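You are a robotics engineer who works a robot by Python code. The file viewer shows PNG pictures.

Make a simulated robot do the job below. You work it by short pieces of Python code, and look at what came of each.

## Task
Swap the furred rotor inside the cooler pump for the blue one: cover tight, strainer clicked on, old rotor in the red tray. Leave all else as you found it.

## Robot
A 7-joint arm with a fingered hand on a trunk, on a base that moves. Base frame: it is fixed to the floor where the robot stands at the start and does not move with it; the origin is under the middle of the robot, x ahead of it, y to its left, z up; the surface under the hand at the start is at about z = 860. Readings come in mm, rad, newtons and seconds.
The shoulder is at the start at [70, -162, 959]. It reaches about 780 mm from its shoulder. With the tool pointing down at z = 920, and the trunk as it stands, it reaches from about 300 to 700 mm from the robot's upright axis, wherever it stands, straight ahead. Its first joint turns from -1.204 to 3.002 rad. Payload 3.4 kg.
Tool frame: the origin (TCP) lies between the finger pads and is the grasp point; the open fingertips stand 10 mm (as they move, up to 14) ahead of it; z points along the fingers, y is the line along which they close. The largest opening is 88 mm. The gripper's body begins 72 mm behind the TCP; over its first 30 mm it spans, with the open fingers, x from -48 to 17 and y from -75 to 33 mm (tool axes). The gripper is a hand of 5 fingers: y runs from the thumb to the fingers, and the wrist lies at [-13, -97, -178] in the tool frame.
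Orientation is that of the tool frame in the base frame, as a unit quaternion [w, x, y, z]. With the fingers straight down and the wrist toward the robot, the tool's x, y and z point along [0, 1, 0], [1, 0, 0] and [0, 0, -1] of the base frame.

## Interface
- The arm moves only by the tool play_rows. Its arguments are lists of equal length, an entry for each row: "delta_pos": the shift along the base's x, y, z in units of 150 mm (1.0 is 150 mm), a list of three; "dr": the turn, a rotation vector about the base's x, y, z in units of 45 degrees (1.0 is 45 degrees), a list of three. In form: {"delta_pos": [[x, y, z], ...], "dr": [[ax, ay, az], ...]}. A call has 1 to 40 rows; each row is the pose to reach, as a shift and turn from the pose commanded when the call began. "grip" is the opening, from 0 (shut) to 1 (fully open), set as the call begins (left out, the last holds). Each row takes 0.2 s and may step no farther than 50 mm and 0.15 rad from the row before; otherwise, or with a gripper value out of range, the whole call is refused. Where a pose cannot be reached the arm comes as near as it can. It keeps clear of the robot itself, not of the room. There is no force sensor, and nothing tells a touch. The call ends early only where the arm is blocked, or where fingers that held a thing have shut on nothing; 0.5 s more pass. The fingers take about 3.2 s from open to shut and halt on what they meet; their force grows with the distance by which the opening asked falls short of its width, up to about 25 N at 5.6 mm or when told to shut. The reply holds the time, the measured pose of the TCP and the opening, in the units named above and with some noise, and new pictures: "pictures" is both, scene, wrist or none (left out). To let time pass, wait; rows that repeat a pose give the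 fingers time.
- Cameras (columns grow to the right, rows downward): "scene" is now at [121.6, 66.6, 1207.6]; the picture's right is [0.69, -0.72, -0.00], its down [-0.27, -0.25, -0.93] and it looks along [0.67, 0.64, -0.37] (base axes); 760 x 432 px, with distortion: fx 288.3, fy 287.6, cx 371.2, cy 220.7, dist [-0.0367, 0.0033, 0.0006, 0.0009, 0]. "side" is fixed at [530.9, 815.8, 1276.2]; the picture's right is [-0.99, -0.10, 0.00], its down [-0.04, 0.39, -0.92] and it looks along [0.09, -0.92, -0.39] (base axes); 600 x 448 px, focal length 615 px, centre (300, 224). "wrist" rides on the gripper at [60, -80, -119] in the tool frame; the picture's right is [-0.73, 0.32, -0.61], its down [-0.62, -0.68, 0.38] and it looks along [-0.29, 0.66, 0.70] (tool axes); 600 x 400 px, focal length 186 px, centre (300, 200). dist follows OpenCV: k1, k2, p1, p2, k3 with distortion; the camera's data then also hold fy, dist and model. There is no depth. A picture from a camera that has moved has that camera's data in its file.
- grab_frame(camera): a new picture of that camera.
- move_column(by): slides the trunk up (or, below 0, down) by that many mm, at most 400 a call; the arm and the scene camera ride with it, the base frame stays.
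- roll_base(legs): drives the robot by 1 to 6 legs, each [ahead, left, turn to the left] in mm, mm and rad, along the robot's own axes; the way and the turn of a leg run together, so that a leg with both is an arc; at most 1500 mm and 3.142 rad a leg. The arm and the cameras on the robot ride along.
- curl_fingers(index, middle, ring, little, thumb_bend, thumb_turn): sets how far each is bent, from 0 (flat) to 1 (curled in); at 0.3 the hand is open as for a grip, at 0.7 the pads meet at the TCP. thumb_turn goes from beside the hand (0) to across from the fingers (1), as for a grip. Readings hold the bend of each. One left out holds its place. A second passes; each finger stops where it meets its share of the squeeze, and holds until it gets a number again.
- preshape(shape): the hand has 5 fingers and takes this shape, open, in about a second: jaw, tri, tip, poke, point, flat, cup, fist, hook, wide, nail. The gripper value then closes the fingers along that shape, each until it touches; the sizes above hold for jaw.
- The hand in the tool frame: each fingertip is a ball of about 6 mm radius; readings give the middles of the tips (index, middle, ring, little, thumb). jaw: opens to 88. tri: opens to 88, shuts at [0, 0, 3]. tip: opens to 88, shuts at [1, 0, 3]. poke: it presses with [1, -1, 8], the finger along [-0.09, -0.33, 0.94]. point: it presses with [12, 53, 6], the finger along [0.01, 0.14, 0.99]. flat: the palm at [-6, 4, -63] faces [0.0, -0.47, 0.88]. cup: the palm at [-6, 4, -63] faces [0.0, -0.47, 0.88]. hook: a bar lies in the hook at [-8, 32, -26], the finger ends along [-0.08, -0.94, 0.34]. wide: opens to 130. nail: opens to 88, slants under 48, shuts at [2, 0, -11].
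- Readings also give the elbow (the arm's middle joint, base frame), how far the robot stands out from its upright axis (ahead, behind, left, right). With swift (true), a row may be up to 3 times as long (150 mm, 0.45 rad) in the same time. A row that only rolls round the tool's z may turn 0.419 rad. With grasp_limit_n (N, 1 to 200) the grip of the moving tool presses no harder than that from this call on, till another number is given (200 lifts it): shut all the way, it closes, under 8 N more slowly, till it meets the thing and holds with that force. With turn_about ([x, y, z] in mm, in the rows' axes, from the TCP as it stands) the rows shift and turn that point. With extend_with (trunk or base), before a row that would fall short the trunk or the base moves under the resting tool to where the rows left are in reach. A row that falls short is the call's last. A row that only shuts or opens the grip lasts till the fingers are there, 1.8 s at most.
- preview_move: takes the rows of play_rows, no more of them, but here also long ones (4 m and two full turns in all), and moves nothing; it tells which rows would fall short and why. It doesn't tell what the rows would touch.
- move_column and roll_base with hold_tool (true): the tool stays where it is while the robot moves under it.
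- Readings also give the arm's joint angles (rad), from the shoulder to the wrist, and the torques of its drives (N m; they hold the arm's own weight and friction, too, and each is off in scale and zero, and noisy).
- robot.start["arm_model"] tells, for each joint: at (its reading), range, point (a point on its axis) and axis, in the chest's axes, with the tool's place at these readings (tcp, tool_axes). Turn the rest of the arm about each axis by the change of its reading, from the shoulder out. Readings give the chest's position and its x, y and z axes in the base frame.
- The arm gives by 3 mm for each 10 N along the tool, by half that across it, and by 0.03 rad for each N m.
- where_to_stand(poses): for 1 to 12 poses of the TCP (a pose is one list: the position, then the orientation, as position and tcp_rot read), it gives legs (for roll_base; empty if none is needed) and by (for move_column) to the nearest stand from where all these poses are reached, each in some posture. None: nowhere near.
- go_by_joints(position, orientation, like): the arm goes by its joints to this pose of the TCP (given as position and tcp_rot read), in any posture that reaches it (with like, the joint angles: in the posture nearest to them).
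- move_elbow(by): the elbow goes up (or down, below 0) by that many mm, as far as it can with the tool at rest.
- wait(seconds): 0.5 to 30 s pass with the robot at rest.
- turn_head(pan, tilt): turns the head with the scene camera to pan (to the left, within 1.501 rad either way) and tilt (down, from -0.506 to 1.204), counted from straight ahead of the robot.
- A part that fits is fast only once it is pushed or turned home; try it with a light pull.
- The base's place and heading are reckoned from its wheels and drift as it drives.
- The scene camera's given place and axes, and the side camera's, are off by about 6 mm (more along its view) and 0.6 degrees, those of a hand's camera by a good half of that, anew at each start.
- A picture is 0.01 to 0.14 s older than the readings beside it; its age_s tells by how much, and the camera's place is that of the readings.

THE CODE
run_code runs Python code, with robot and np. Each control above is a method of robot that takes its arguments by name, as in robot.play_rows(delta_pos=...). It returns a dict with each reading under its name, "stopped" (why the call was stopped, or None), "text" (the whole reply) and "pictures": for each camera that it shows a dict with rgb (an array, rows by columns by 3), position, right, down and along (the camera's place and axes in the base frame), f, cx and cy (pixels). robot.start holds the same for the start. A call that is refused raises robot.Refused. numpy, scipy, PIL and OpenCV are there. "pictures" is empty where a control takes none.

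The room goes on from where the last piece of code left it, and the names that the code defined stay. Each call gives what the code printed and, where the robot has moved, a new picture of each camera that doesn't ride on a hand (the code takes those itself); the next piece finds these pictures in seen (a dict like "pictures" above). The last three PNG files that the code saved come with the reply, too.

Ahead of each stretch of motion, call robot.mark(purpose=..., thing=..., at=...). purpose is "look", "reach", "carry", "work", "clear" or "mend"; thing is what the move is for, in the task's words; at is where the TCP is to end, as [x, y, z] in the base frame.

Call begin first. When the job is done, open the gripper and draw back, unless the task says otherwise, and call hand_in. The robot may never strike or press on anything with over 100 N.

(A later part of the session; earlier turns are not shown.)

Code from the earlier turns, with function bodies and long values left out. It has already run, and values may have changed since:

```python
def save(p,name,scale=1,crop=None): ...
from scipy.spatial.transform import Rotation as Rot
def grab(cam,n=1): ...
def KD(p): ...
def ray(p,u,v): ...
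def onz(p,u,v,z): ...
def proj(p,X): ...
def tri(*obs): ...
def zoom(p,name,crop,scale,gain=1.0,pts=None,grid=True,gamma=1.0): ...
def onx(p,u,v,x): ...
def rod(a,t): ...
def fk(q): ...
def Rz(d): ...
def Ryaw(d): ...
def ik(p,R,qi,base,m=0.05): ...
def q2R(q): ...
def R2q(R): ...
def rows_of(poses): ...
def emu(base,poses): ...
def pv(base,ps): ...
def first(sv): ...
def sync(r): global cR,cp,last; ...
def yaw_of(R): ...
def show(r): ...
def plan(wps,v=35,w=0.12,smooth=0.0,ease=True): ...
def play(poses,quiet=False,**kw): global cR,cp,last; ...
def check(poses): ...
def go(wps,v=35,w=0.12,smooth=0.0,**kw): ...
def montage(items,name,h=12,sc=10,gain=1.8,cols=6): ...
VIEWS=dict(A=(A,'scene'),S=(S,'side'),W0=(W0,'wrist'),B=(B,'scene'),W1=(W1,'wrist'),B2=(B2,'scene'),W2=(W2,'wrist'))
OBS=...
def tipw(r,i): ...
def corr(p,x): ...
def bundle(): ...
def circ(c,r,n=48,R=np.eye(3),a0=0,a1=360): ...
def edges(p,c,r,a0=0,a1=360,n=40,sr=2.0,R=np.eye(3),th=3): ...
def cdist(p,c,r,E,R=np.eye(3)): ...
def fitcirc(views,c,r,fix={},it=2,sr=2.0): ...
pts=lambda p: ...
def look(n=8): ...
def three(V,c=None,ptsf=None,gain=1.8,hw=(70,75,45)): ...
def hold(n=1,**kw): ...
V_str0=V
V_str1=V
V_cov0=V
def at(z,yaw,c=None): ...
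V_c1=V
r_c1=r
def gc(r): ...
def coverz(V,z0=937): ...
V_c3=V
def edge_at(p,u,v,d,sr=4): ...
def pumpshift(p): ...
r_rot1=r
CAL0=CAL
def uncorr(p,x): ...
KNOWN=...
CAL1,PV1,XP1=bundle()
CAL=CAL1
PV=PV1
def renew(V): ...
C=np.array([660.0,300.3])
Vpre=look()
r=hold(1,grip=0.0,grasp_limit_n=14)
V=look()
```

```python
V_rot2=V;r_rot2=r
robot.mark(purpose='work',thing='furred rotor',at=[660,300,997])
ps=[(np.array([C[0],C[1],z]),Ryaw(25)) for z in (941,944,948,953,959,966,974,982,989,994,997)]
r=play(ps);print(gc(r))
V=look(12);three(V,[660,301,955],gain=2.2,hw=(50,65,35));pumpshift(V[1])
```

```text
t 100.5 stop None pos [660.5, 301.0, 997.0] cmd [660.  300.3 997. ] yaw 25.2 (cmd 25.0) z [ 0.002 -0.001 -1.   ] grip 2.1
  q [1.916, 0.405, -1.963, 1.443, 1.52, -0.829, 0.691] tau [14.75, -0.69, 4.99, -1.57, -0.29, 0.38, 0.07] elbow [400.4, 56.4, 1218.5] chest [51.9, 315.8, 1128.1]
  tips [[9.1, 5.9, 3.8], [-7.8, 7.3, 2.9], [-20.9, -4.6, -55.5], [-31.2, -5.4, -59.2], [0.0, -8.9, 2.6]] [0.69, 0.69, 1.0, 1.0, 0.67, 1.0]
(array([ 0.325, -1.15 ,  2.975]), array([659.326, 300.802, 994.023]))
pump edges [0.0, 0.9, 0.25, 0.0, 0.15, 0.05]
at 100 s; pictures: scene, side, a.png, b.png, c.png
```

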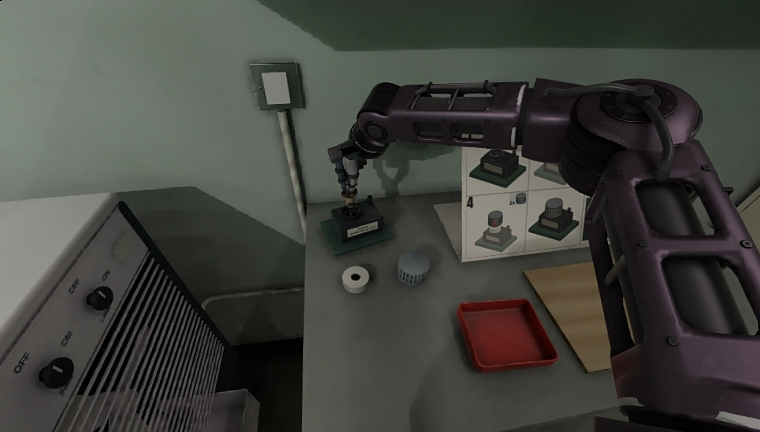

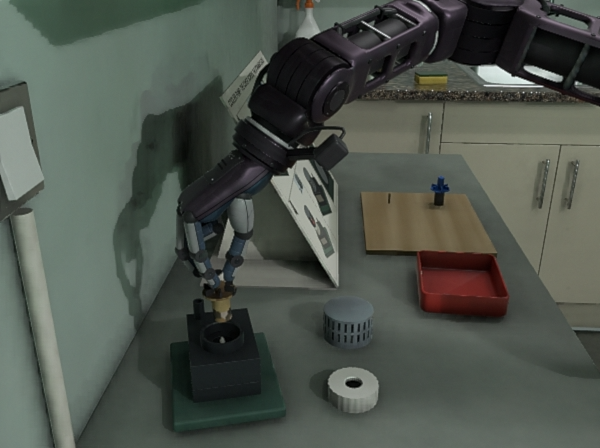

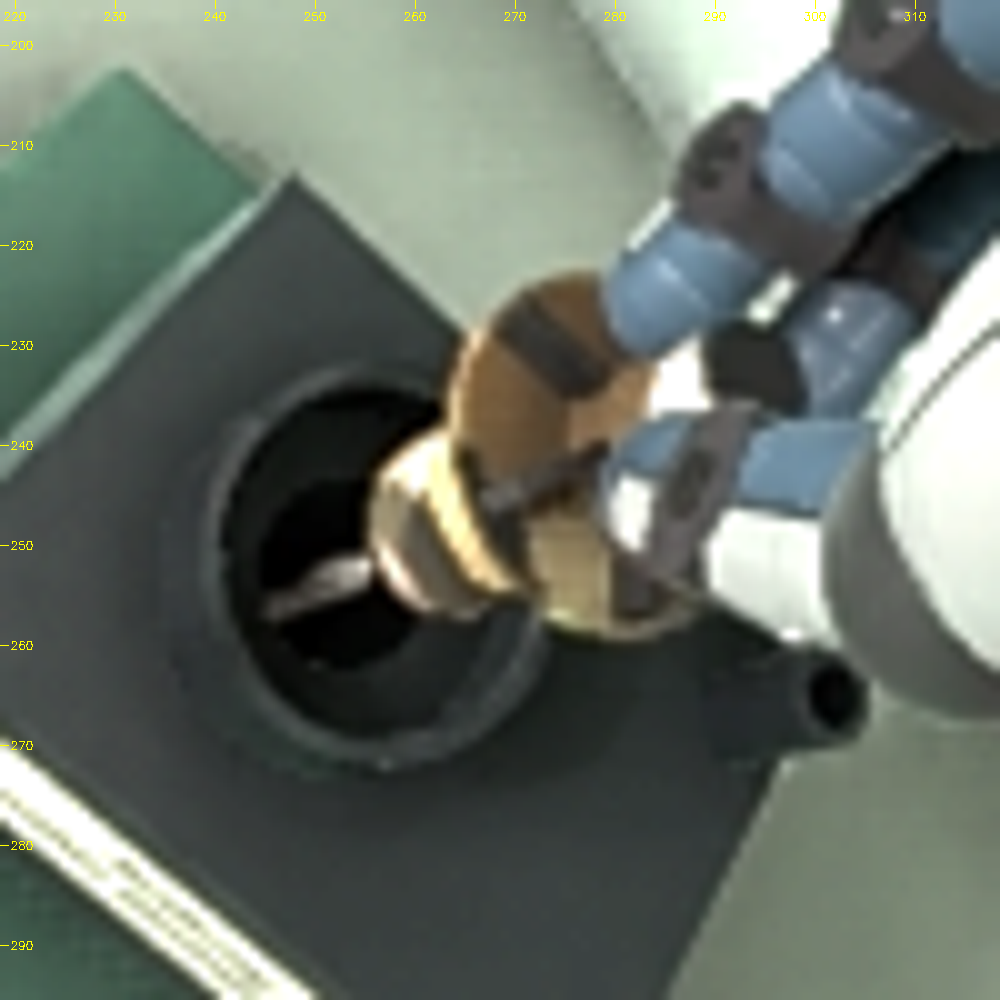

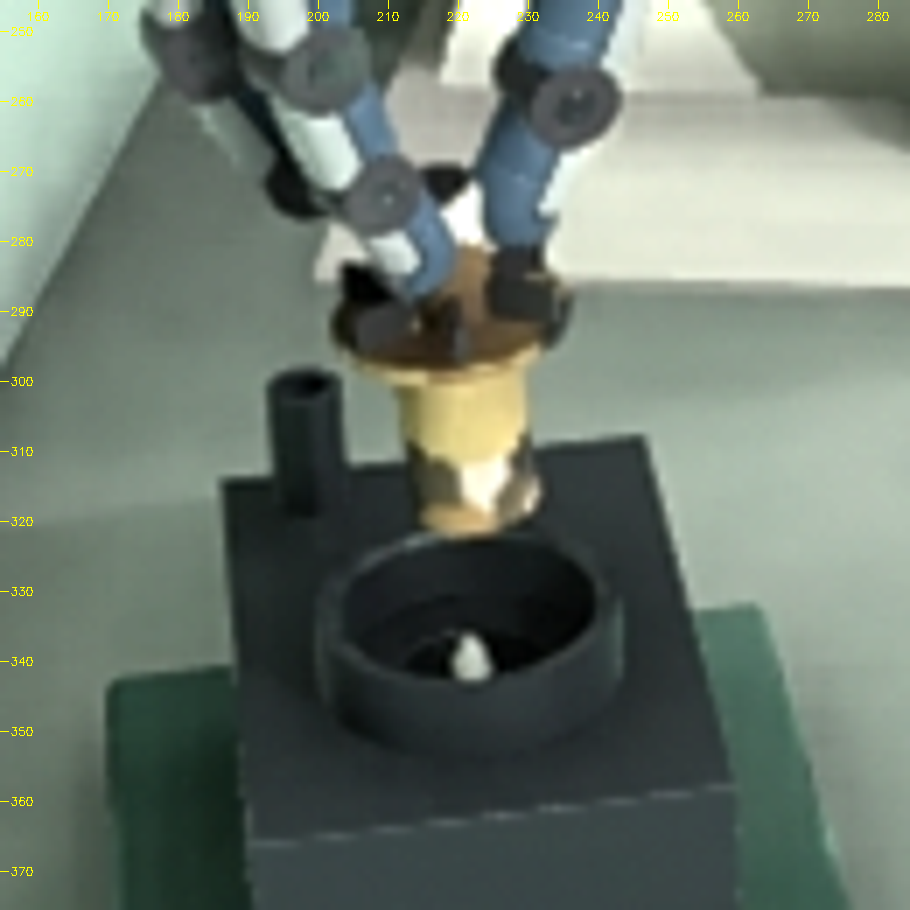

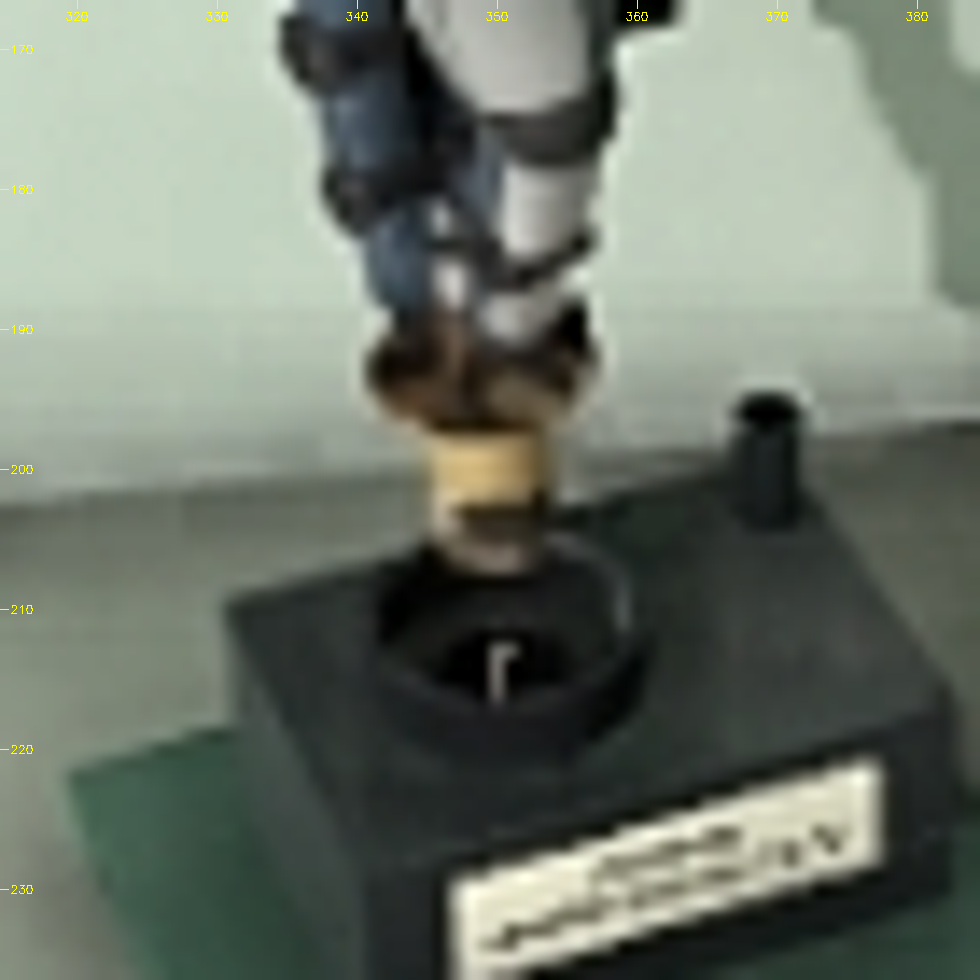

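```python
V_rot3=V;r_rot3=r
print('shaft tip',tri((V[1],221.7,336.6),(V[2],350.2,212.6)))
for n,(a,b,c_) in dict(nl=((260,321),(508.5,293),None),fl=((283,257),(420,292),None),fr=((373,258),(416.5,250.5),None),nr=((371,323),(497,254.5),None)).items(): print(n,tri((PV['A'],*a),(PV['S'],*b)))
for yw in (25,35,45,60):
  for tx in (385,400):
    wp=[([530,200,990],Ryaw((25+yw)/2)),([tx,62,965],Ryaw(yw)),([tx,62,912],Ryaw(yw))]
    ps=plan(wp,v=30,smooth=.5)
    nx=[([tx,62,945],Ryaw(yw)),([380,-90,960],Ryaw((25+yw)/2)),([379,-246,950],Ryaw(25)),([379,-246,917],Ryaw(25)),([379,-246,975],Ryaw(25)),([420,-50,990],Ryaw(30)),([460,130,990],Ryaw(30)),at(990,25)]
    print(yw,tx,len(ps),check(ps+nx))
```

```text
shaft tip (array([659.212, 302.038, 925.494]), [0.2, 0.2])
nl (array([331.614, 122.71 , 892.907]), [1.3, 1.3])
fl (array([441.216, 123.543, 888.025]), [1.8, 1.8])
fr (array([437.498,  -5.028, 887.548]), [0.4, 0.4])
nr (array([325.925,  -0.469, 890.971]), [3.7, 3.7])
25 385 16 row 13, 14, 17 (row 13: joint 4 at its end (1 is at the shoulder); short by 8.0 mm and 0.0 rad; another posture of the arm reaches the last pose; with extend_with the robot looks for a place from which the rows are in reach)
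25 400 16 None
35 385 16 None
35 400 16 None
45 385 16 None
45 400 16 None
60 385 16 None
60 400 16 None
at 100 s; pictures: scene, side
```

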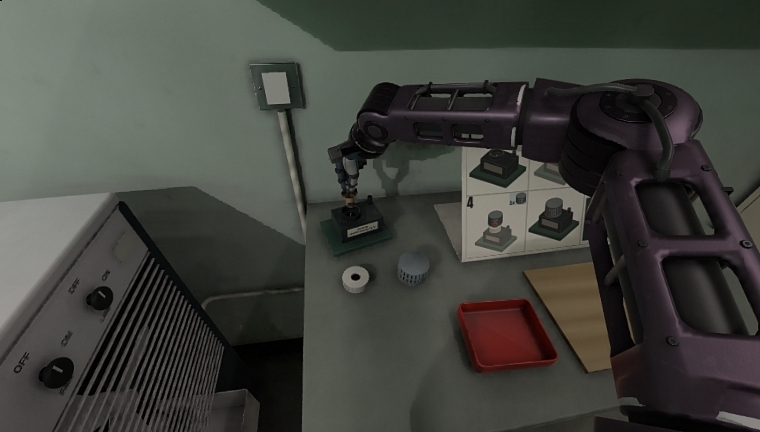

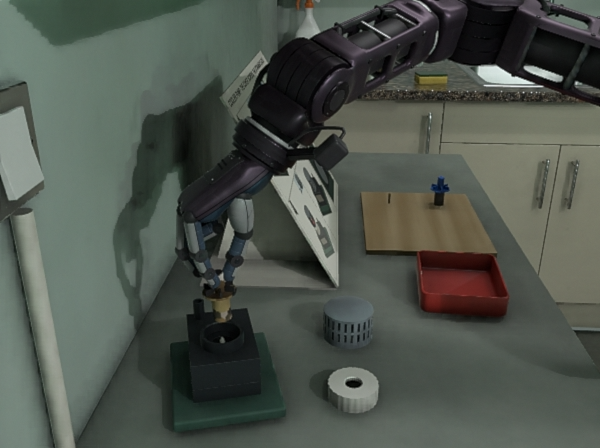

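```python
robot.mark(purpose='carry',thing='furred rotor',at=[390,60,910])
ps=plan([([520,205,990],Ryaw(32)),([390,60,965],Ryaw(40)),([390,60,917],Ryaw(40))],v=28,smooth=.5)
ps+=[(np.array([390,60,z]),Ryaw(40)) for z in (913,910.5)]
print(check(ps));r=play(ps)
V=look(8);three(V,[390,60,885],gain=1.8,hw=(60,60,45))
```

```text
None
t 104.7 stop None pos [389.7, 60.4, 912.5] cmd [390.   60.  910.5] yaw 40.1 (cmd 40.0) z [ 0.005 -0.003 -1.   ] grip 2.2
  q [2.056, 1.737, -2.169, 2.405, 1.428, -0.901, -0.01] tau [2.0, -4.04, 3.17, 0.12, 0.03, 0.03, 0.0] elbow [101.5, -151.4, 1104.7] chest [50.5, 314.1, 1129.8]
  tips [[8.7, 7.9, 2.7], [-7.4, 2.9, 0.2], [-20.9, -4.6, -55.5], [-31.2, -5.4, -59.2], [1.9, -6.3, 1.5]] [0.66, 0.71, 1.0, 1.0, 0.68, 1.0]
at 105 s; pictures: scene, side, a.png, b.png, c.png
```

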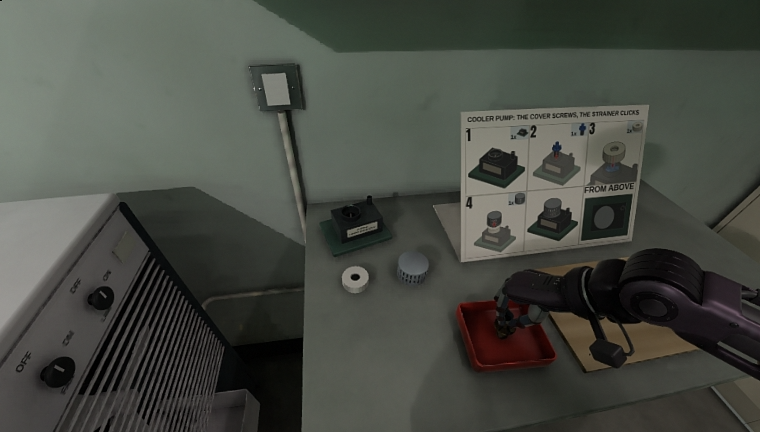

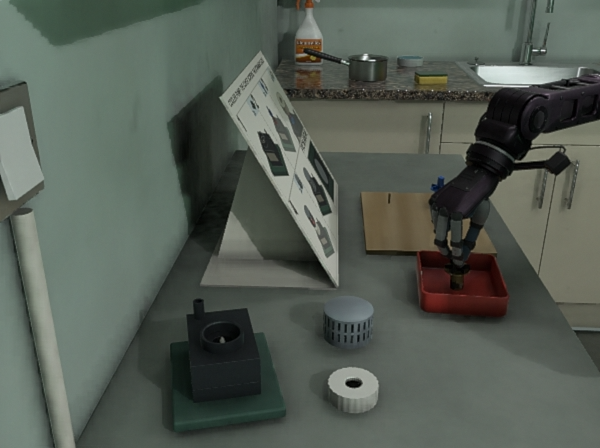

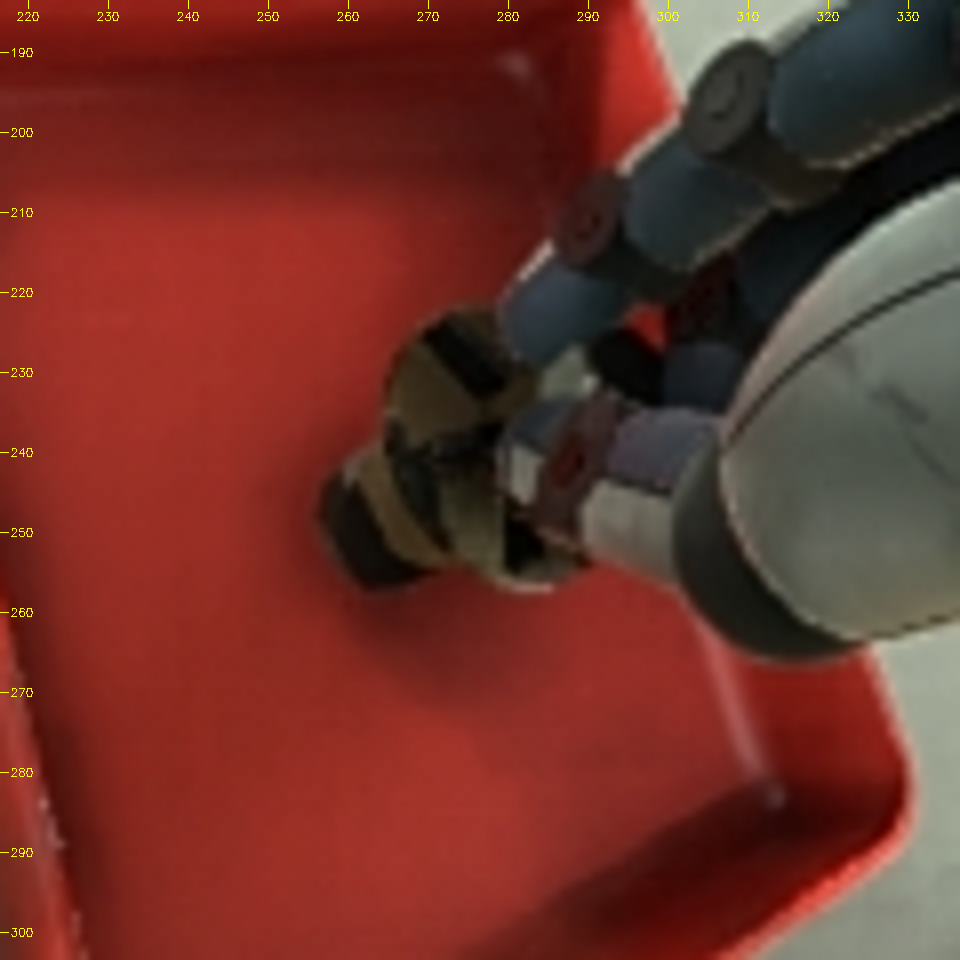

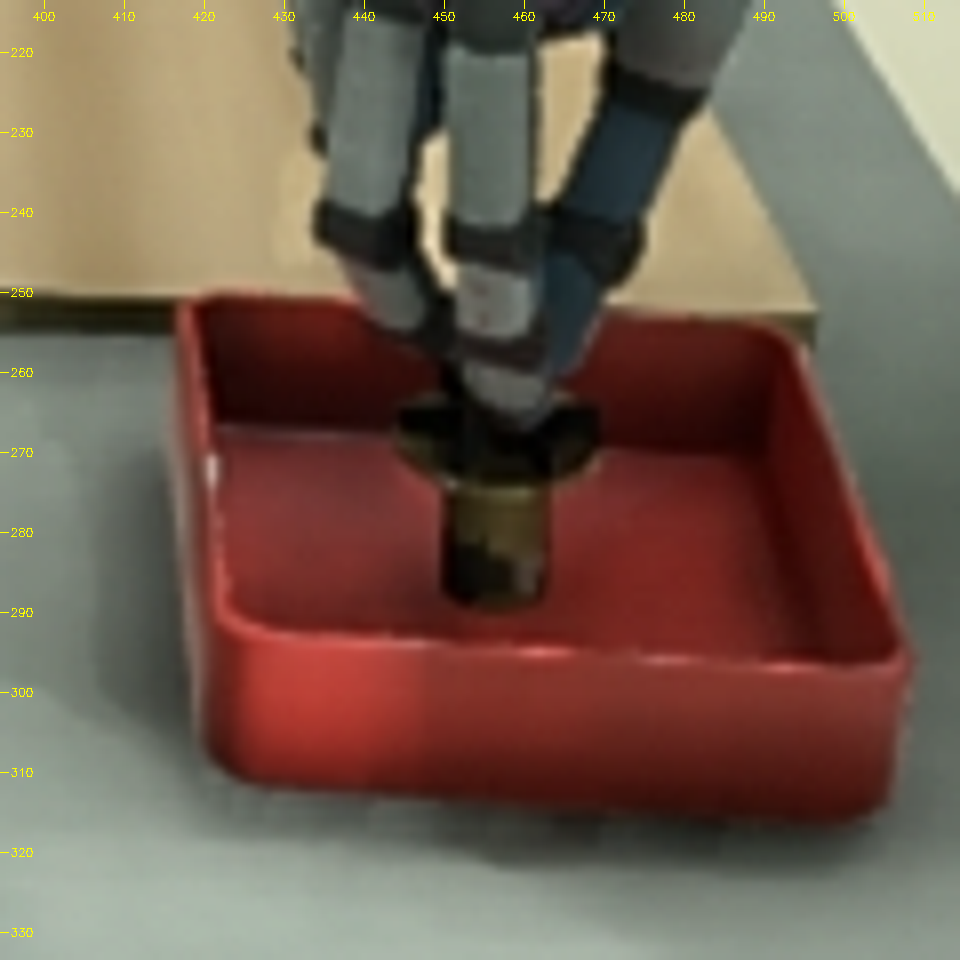

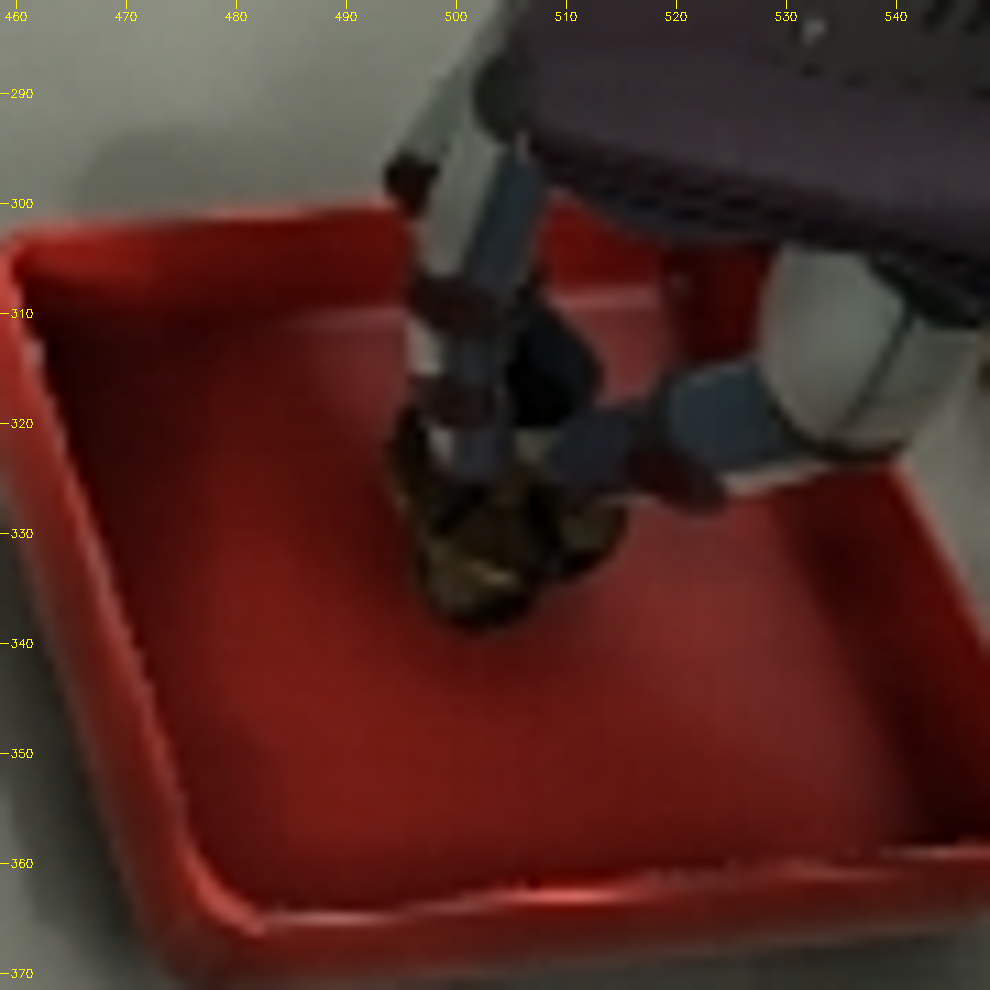

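```python
robot.mark(purpose='clear',thing='furred rotor',at=[390,60,911])
r=hold(1,grip=0.3,quiet=True)
robot.mark(purpose='reach',thing='blue rotor',at=[379,-246,917])
r=go([([390,60,955],Ryaw(40)),([383,-100,965],Ryaw(32)),([379,-246,965],Ryaw(25)),([379,-246,940],Ryaw(25))],v=30,smooth=.45)
V=look(12);V_b0=V;three(V,[379,-246,910],gain=1.8,hw=(45,40,45))
```

```text
t 110.3 stop None pos [379.3, -245.0, 938.9] cmd [ 379. -246.  940.] yaw 25.2 (cmd 25.0) z [ 0.005 -0.003 -1.   ] grip 25.8
  q [1.838, 1.815, -1.78, 1.346, 2.023, -1.215, -0.995] tau [1.82, -3.58, 5.26, -0.23, 0.35, 0.19, 0.02] elbow [77.5, -152.4, 1112.4] chest [50.8, 313.8, 1130.2]
  tips [[7.2, 19.1, 3.3], [-7.9, 19.9, 2.9], [-21.5, -6.2, -45.6], [-30.9, -6.9, -51.8], [-0.5, -19.4, 3.9]] [0.58, 0.58, 0.95, 0.96, 0.59, 1.0]
at 110 s; pictures: scene, side, a.png, b.png, c.png
```

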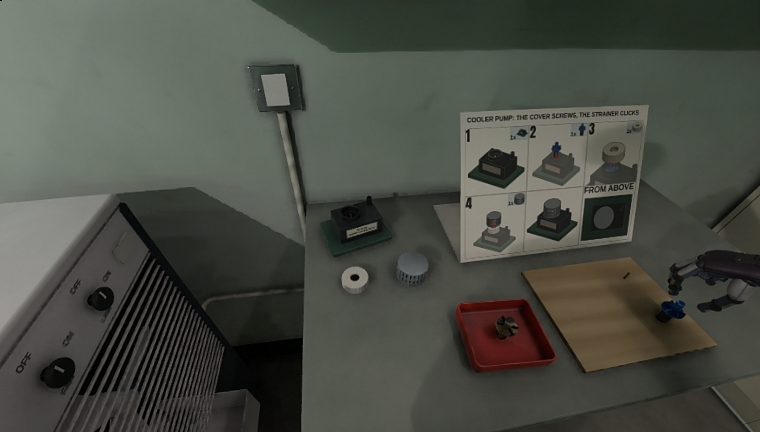

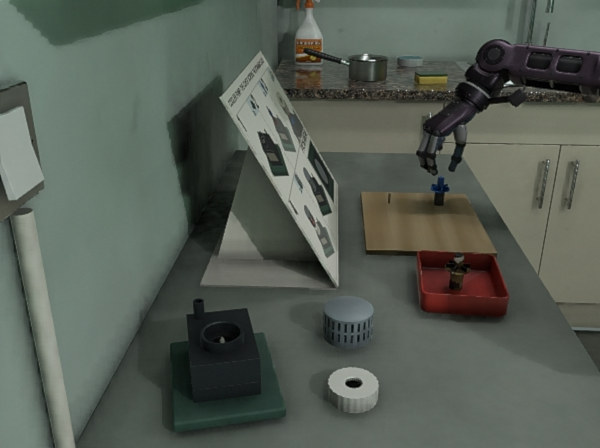

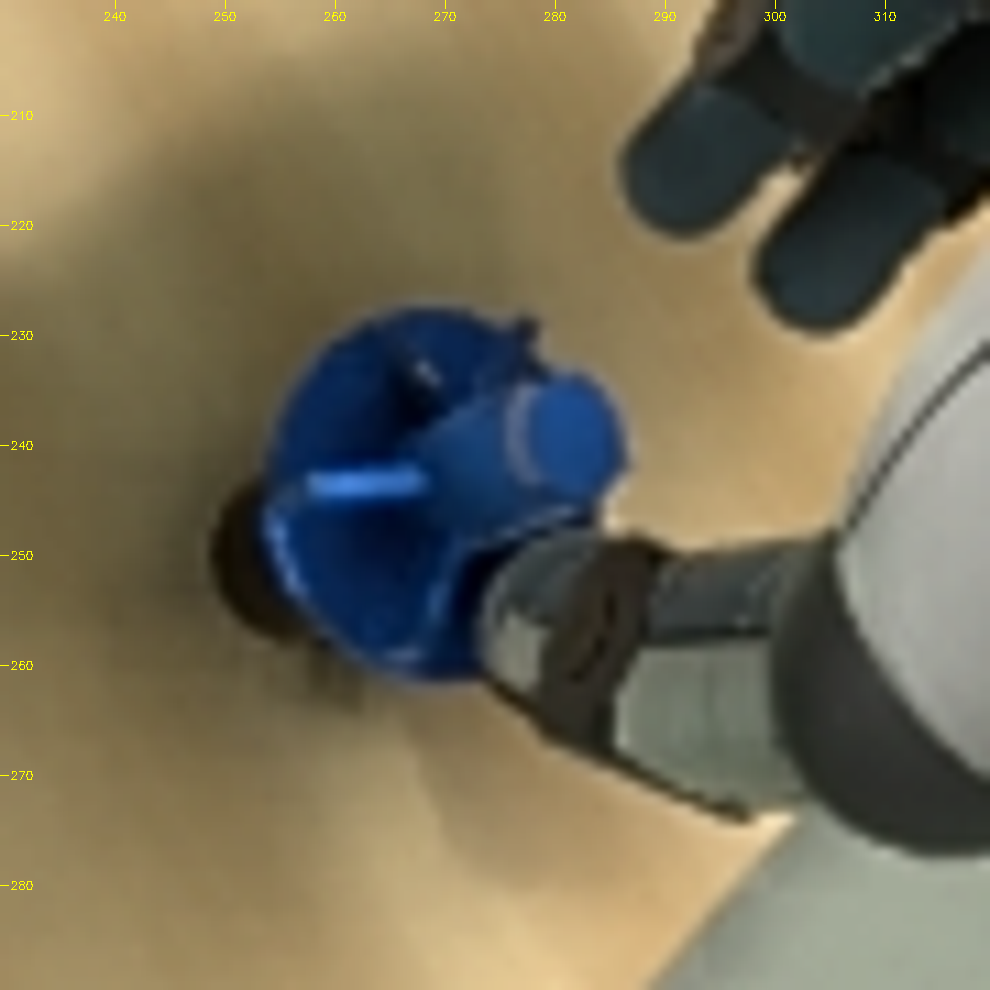

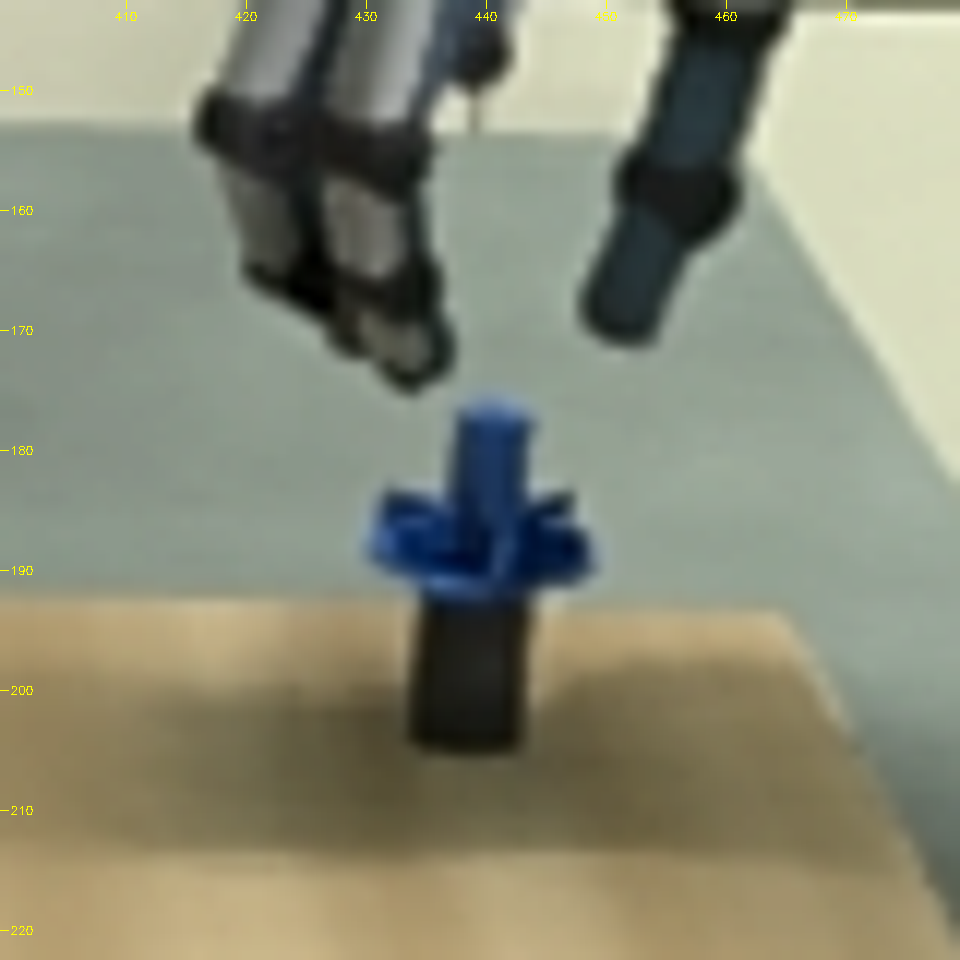

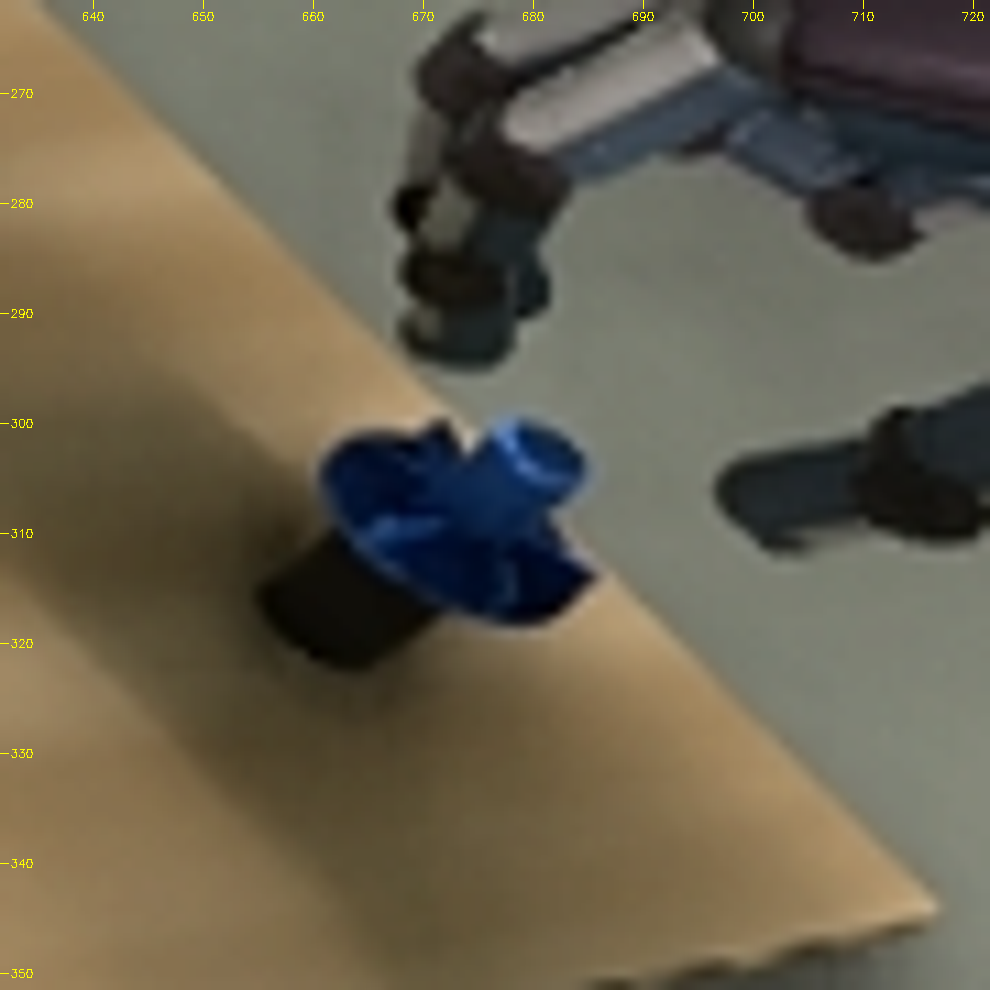

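```python
hb=tri((V[0],281.5,238.7),(V[1],440.7,177.2));print(hb,onz(V[0],281.5,238.7,920.8))
robot.mark(purpose='reach',thing='blue rotor',at=[379,-245,919])
BC=hb[0][:2]+np.array([-0.1,-0.9]);print(BC)
r=go([([BC[0],BC[1],918.5],Ryaw(25))],v=7,grip=0.22)
Vpre=look();
print(tri((Vpre[0],293.5,234.5),(V[1],440.7,177.2)))
three(Vpre,[379,-246,910],gain=1.8,hw=(45,40,45))
```

```text
(array([ 379.631, -243.02 ,  922.571]), [0.6, 0.6]) [ 381.641 -243.514  920.8  ]
[ 379.531 -243.92 ]
t 111.8 stop None pos [379.6, -242.6, 919.4] cmd [ 379.5 -243.9  918.5] yaw 25.2 (cmd 25.0) z [ 0.005 -0.003 -1.   ] grip 18.7
  q [1.822, 1.813, -1.847, 1.346, 2.059, -1.143, -1.033] tau [1.76, -4.13, 5.18, -0.1, 0.38, 0.3, 0.01] elbow [79.2, -152.7, 1111.0] chest [50.7, 313.7, 1130.2]
  tips [[7.8, 15.0, 3.7], [-6.6, 14.6, 3.1], [-21.5, -6.2, -45.6], [-30.9, -6.9, -51.8], [-0.2, -16.6, 1.1]] [0.61, 0.61, 0.95, 0.96, 0.62, 1.0]
(array([ 378.852, -243.367,  921.807]), [0.3, 0.3])
at 112 s; pictures: scene, side, a.png, b.png, c.png
```

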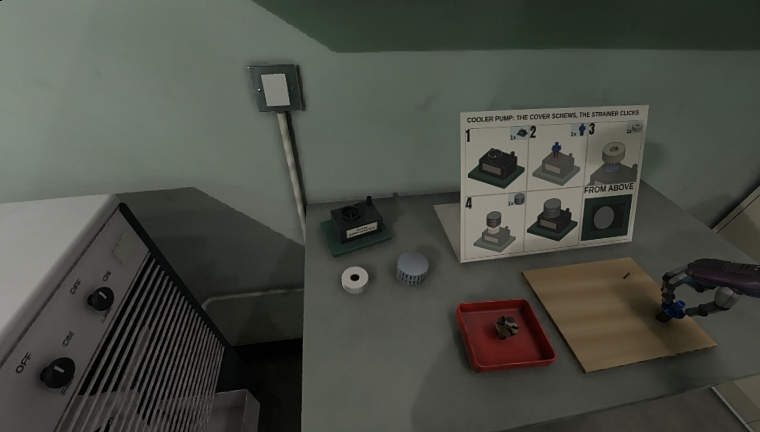

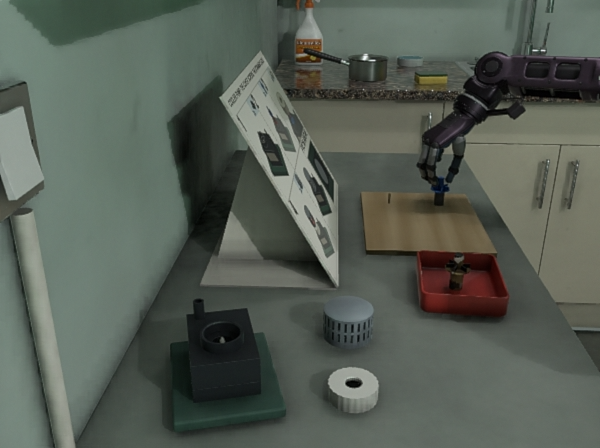

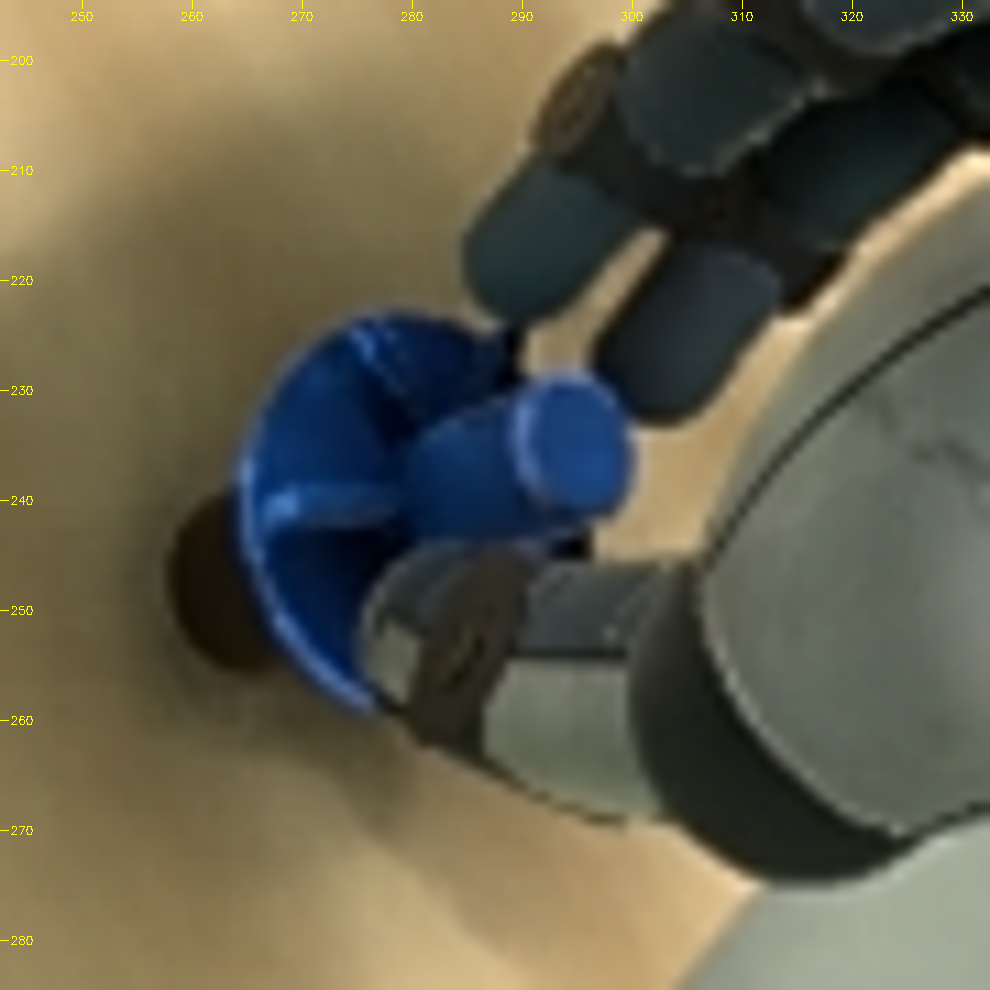

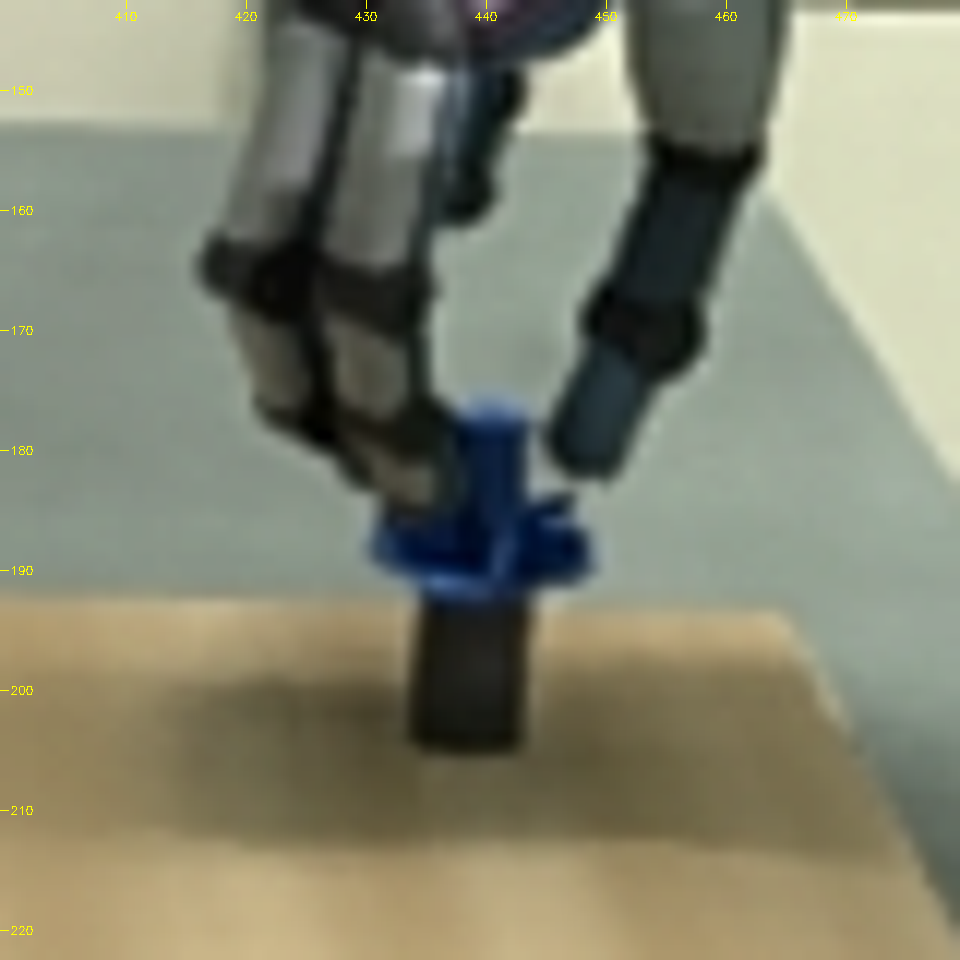

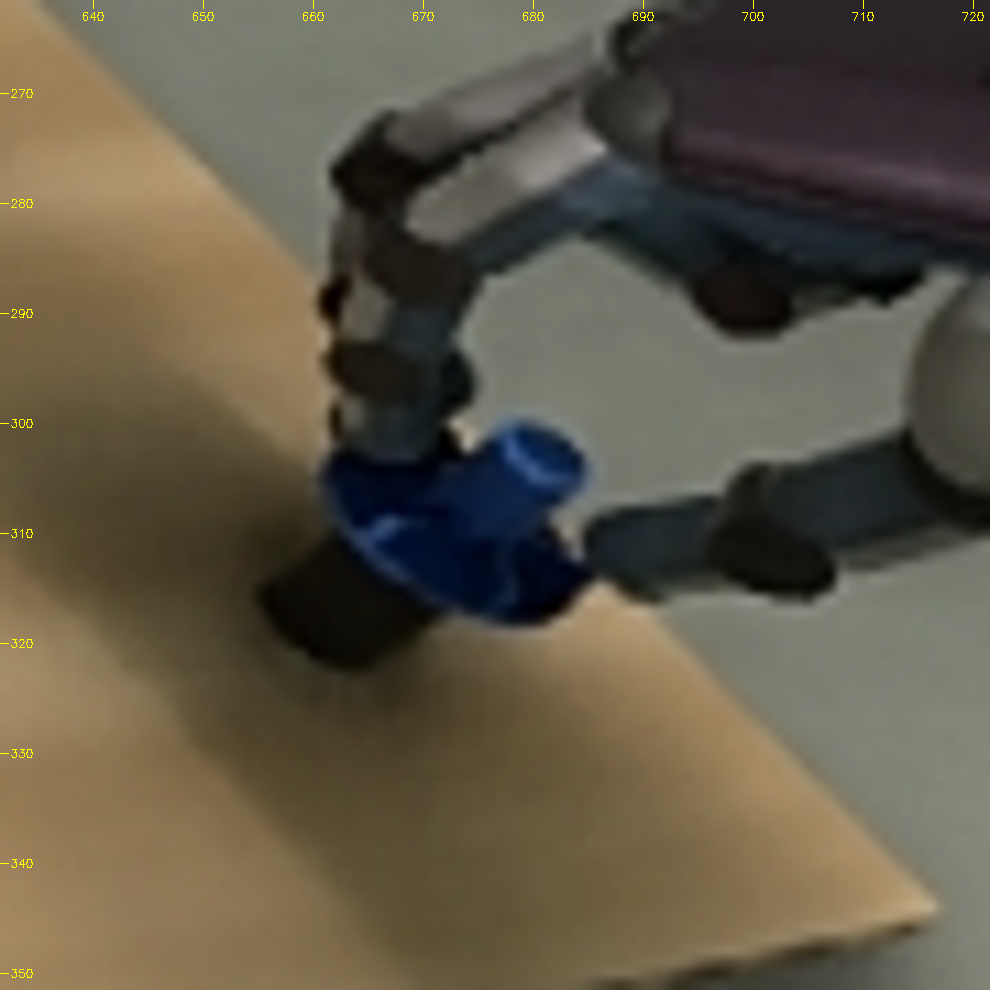

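```python
V_b1=Vpre;r_b1=r
r=hold(1,grip=0.0,grasp_limit_n=12);print(gc(r))
V_b2=look(6)
robot.mark(purpose='carry',thing='blue rotor',at=[660,300,990])
ps=[(np.array([BC[0],BC[1],z]),Ryaw(25)) for z in (920.5,924,929,936,944,953,961,966)]
r=play(ps);print(gc(r))
V=look(12);V_b3=V;r_b3=r;three(V,[379,-244,950],gain=1.8,hw=(45,40,45))
zoom(V_b2[0],'c.png',(243,195,333,285),11,1.8)
```

```text
t 113.4 stop None pos [379.6, -242.7, 919.4] cmd [ 379.5 -243.9  918.5] yaw 25.2 (cmd 25.0) z [ 0.005 -0.003 -1.   ] grip 4.7
  q [1.822, 1.813, -1.847, 1.346, 2.059, -1.143, -1.033] tau [1.95, -3.67, 5.67, -0.03, 0.42, 0.29, 0.08] elbow [79.2, -152.7, 1111.0] chest [50.8, 313.7, 1130.2]
  tips [[7.3, 6.3, 3.1], [-8.3, 7.8, 2.9], [-21.5, -6.5, -52.1], [-30.3, -7.6, -55.9], [-0.9, -9.3, 1.8]] [0.7, 0.69, 0.98, 1.0, 0.67, 1.0]
(array([-0.7  , -1.125,  2.4  ]), array([ 378.892, -243.82 ,  917.   ]))
t 115.4 stop None pos [380.1, -243.6, 965.8] cmd [ 379.5 -243.9  966. ] yaw 25.2 (cmd 25.0) z [ 0.005 -0.003 -1.   ] grip 4.7
  q [1.826, 1.808, -1.676, 1.351, 1.99, -1.292, -0.944] tau [2.31, -4.18, 5.34, 0.04, 0.38, 0.31, 0.06] elbow [75.2, -151.8, 1115.8] chest [50.8, 313.8, 1130.2]
  tips [[7.7, 6.0, 3.6], [-8.3, 7.8, 2.9], [-21.1, -4.2, -54.9], [-30.9, -4.7, -58.5], [-0.9, -9.3, 1.8]] [0.69, 0.68, 1.0, 1.0, 0.67, 1.0]
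(array([-0.6  , -1.2  ,  2.525]), array([ 379.282, -244.661,  963.274]))
at 115 s; pictures: scene, side, a.png, b.png, c.png
```

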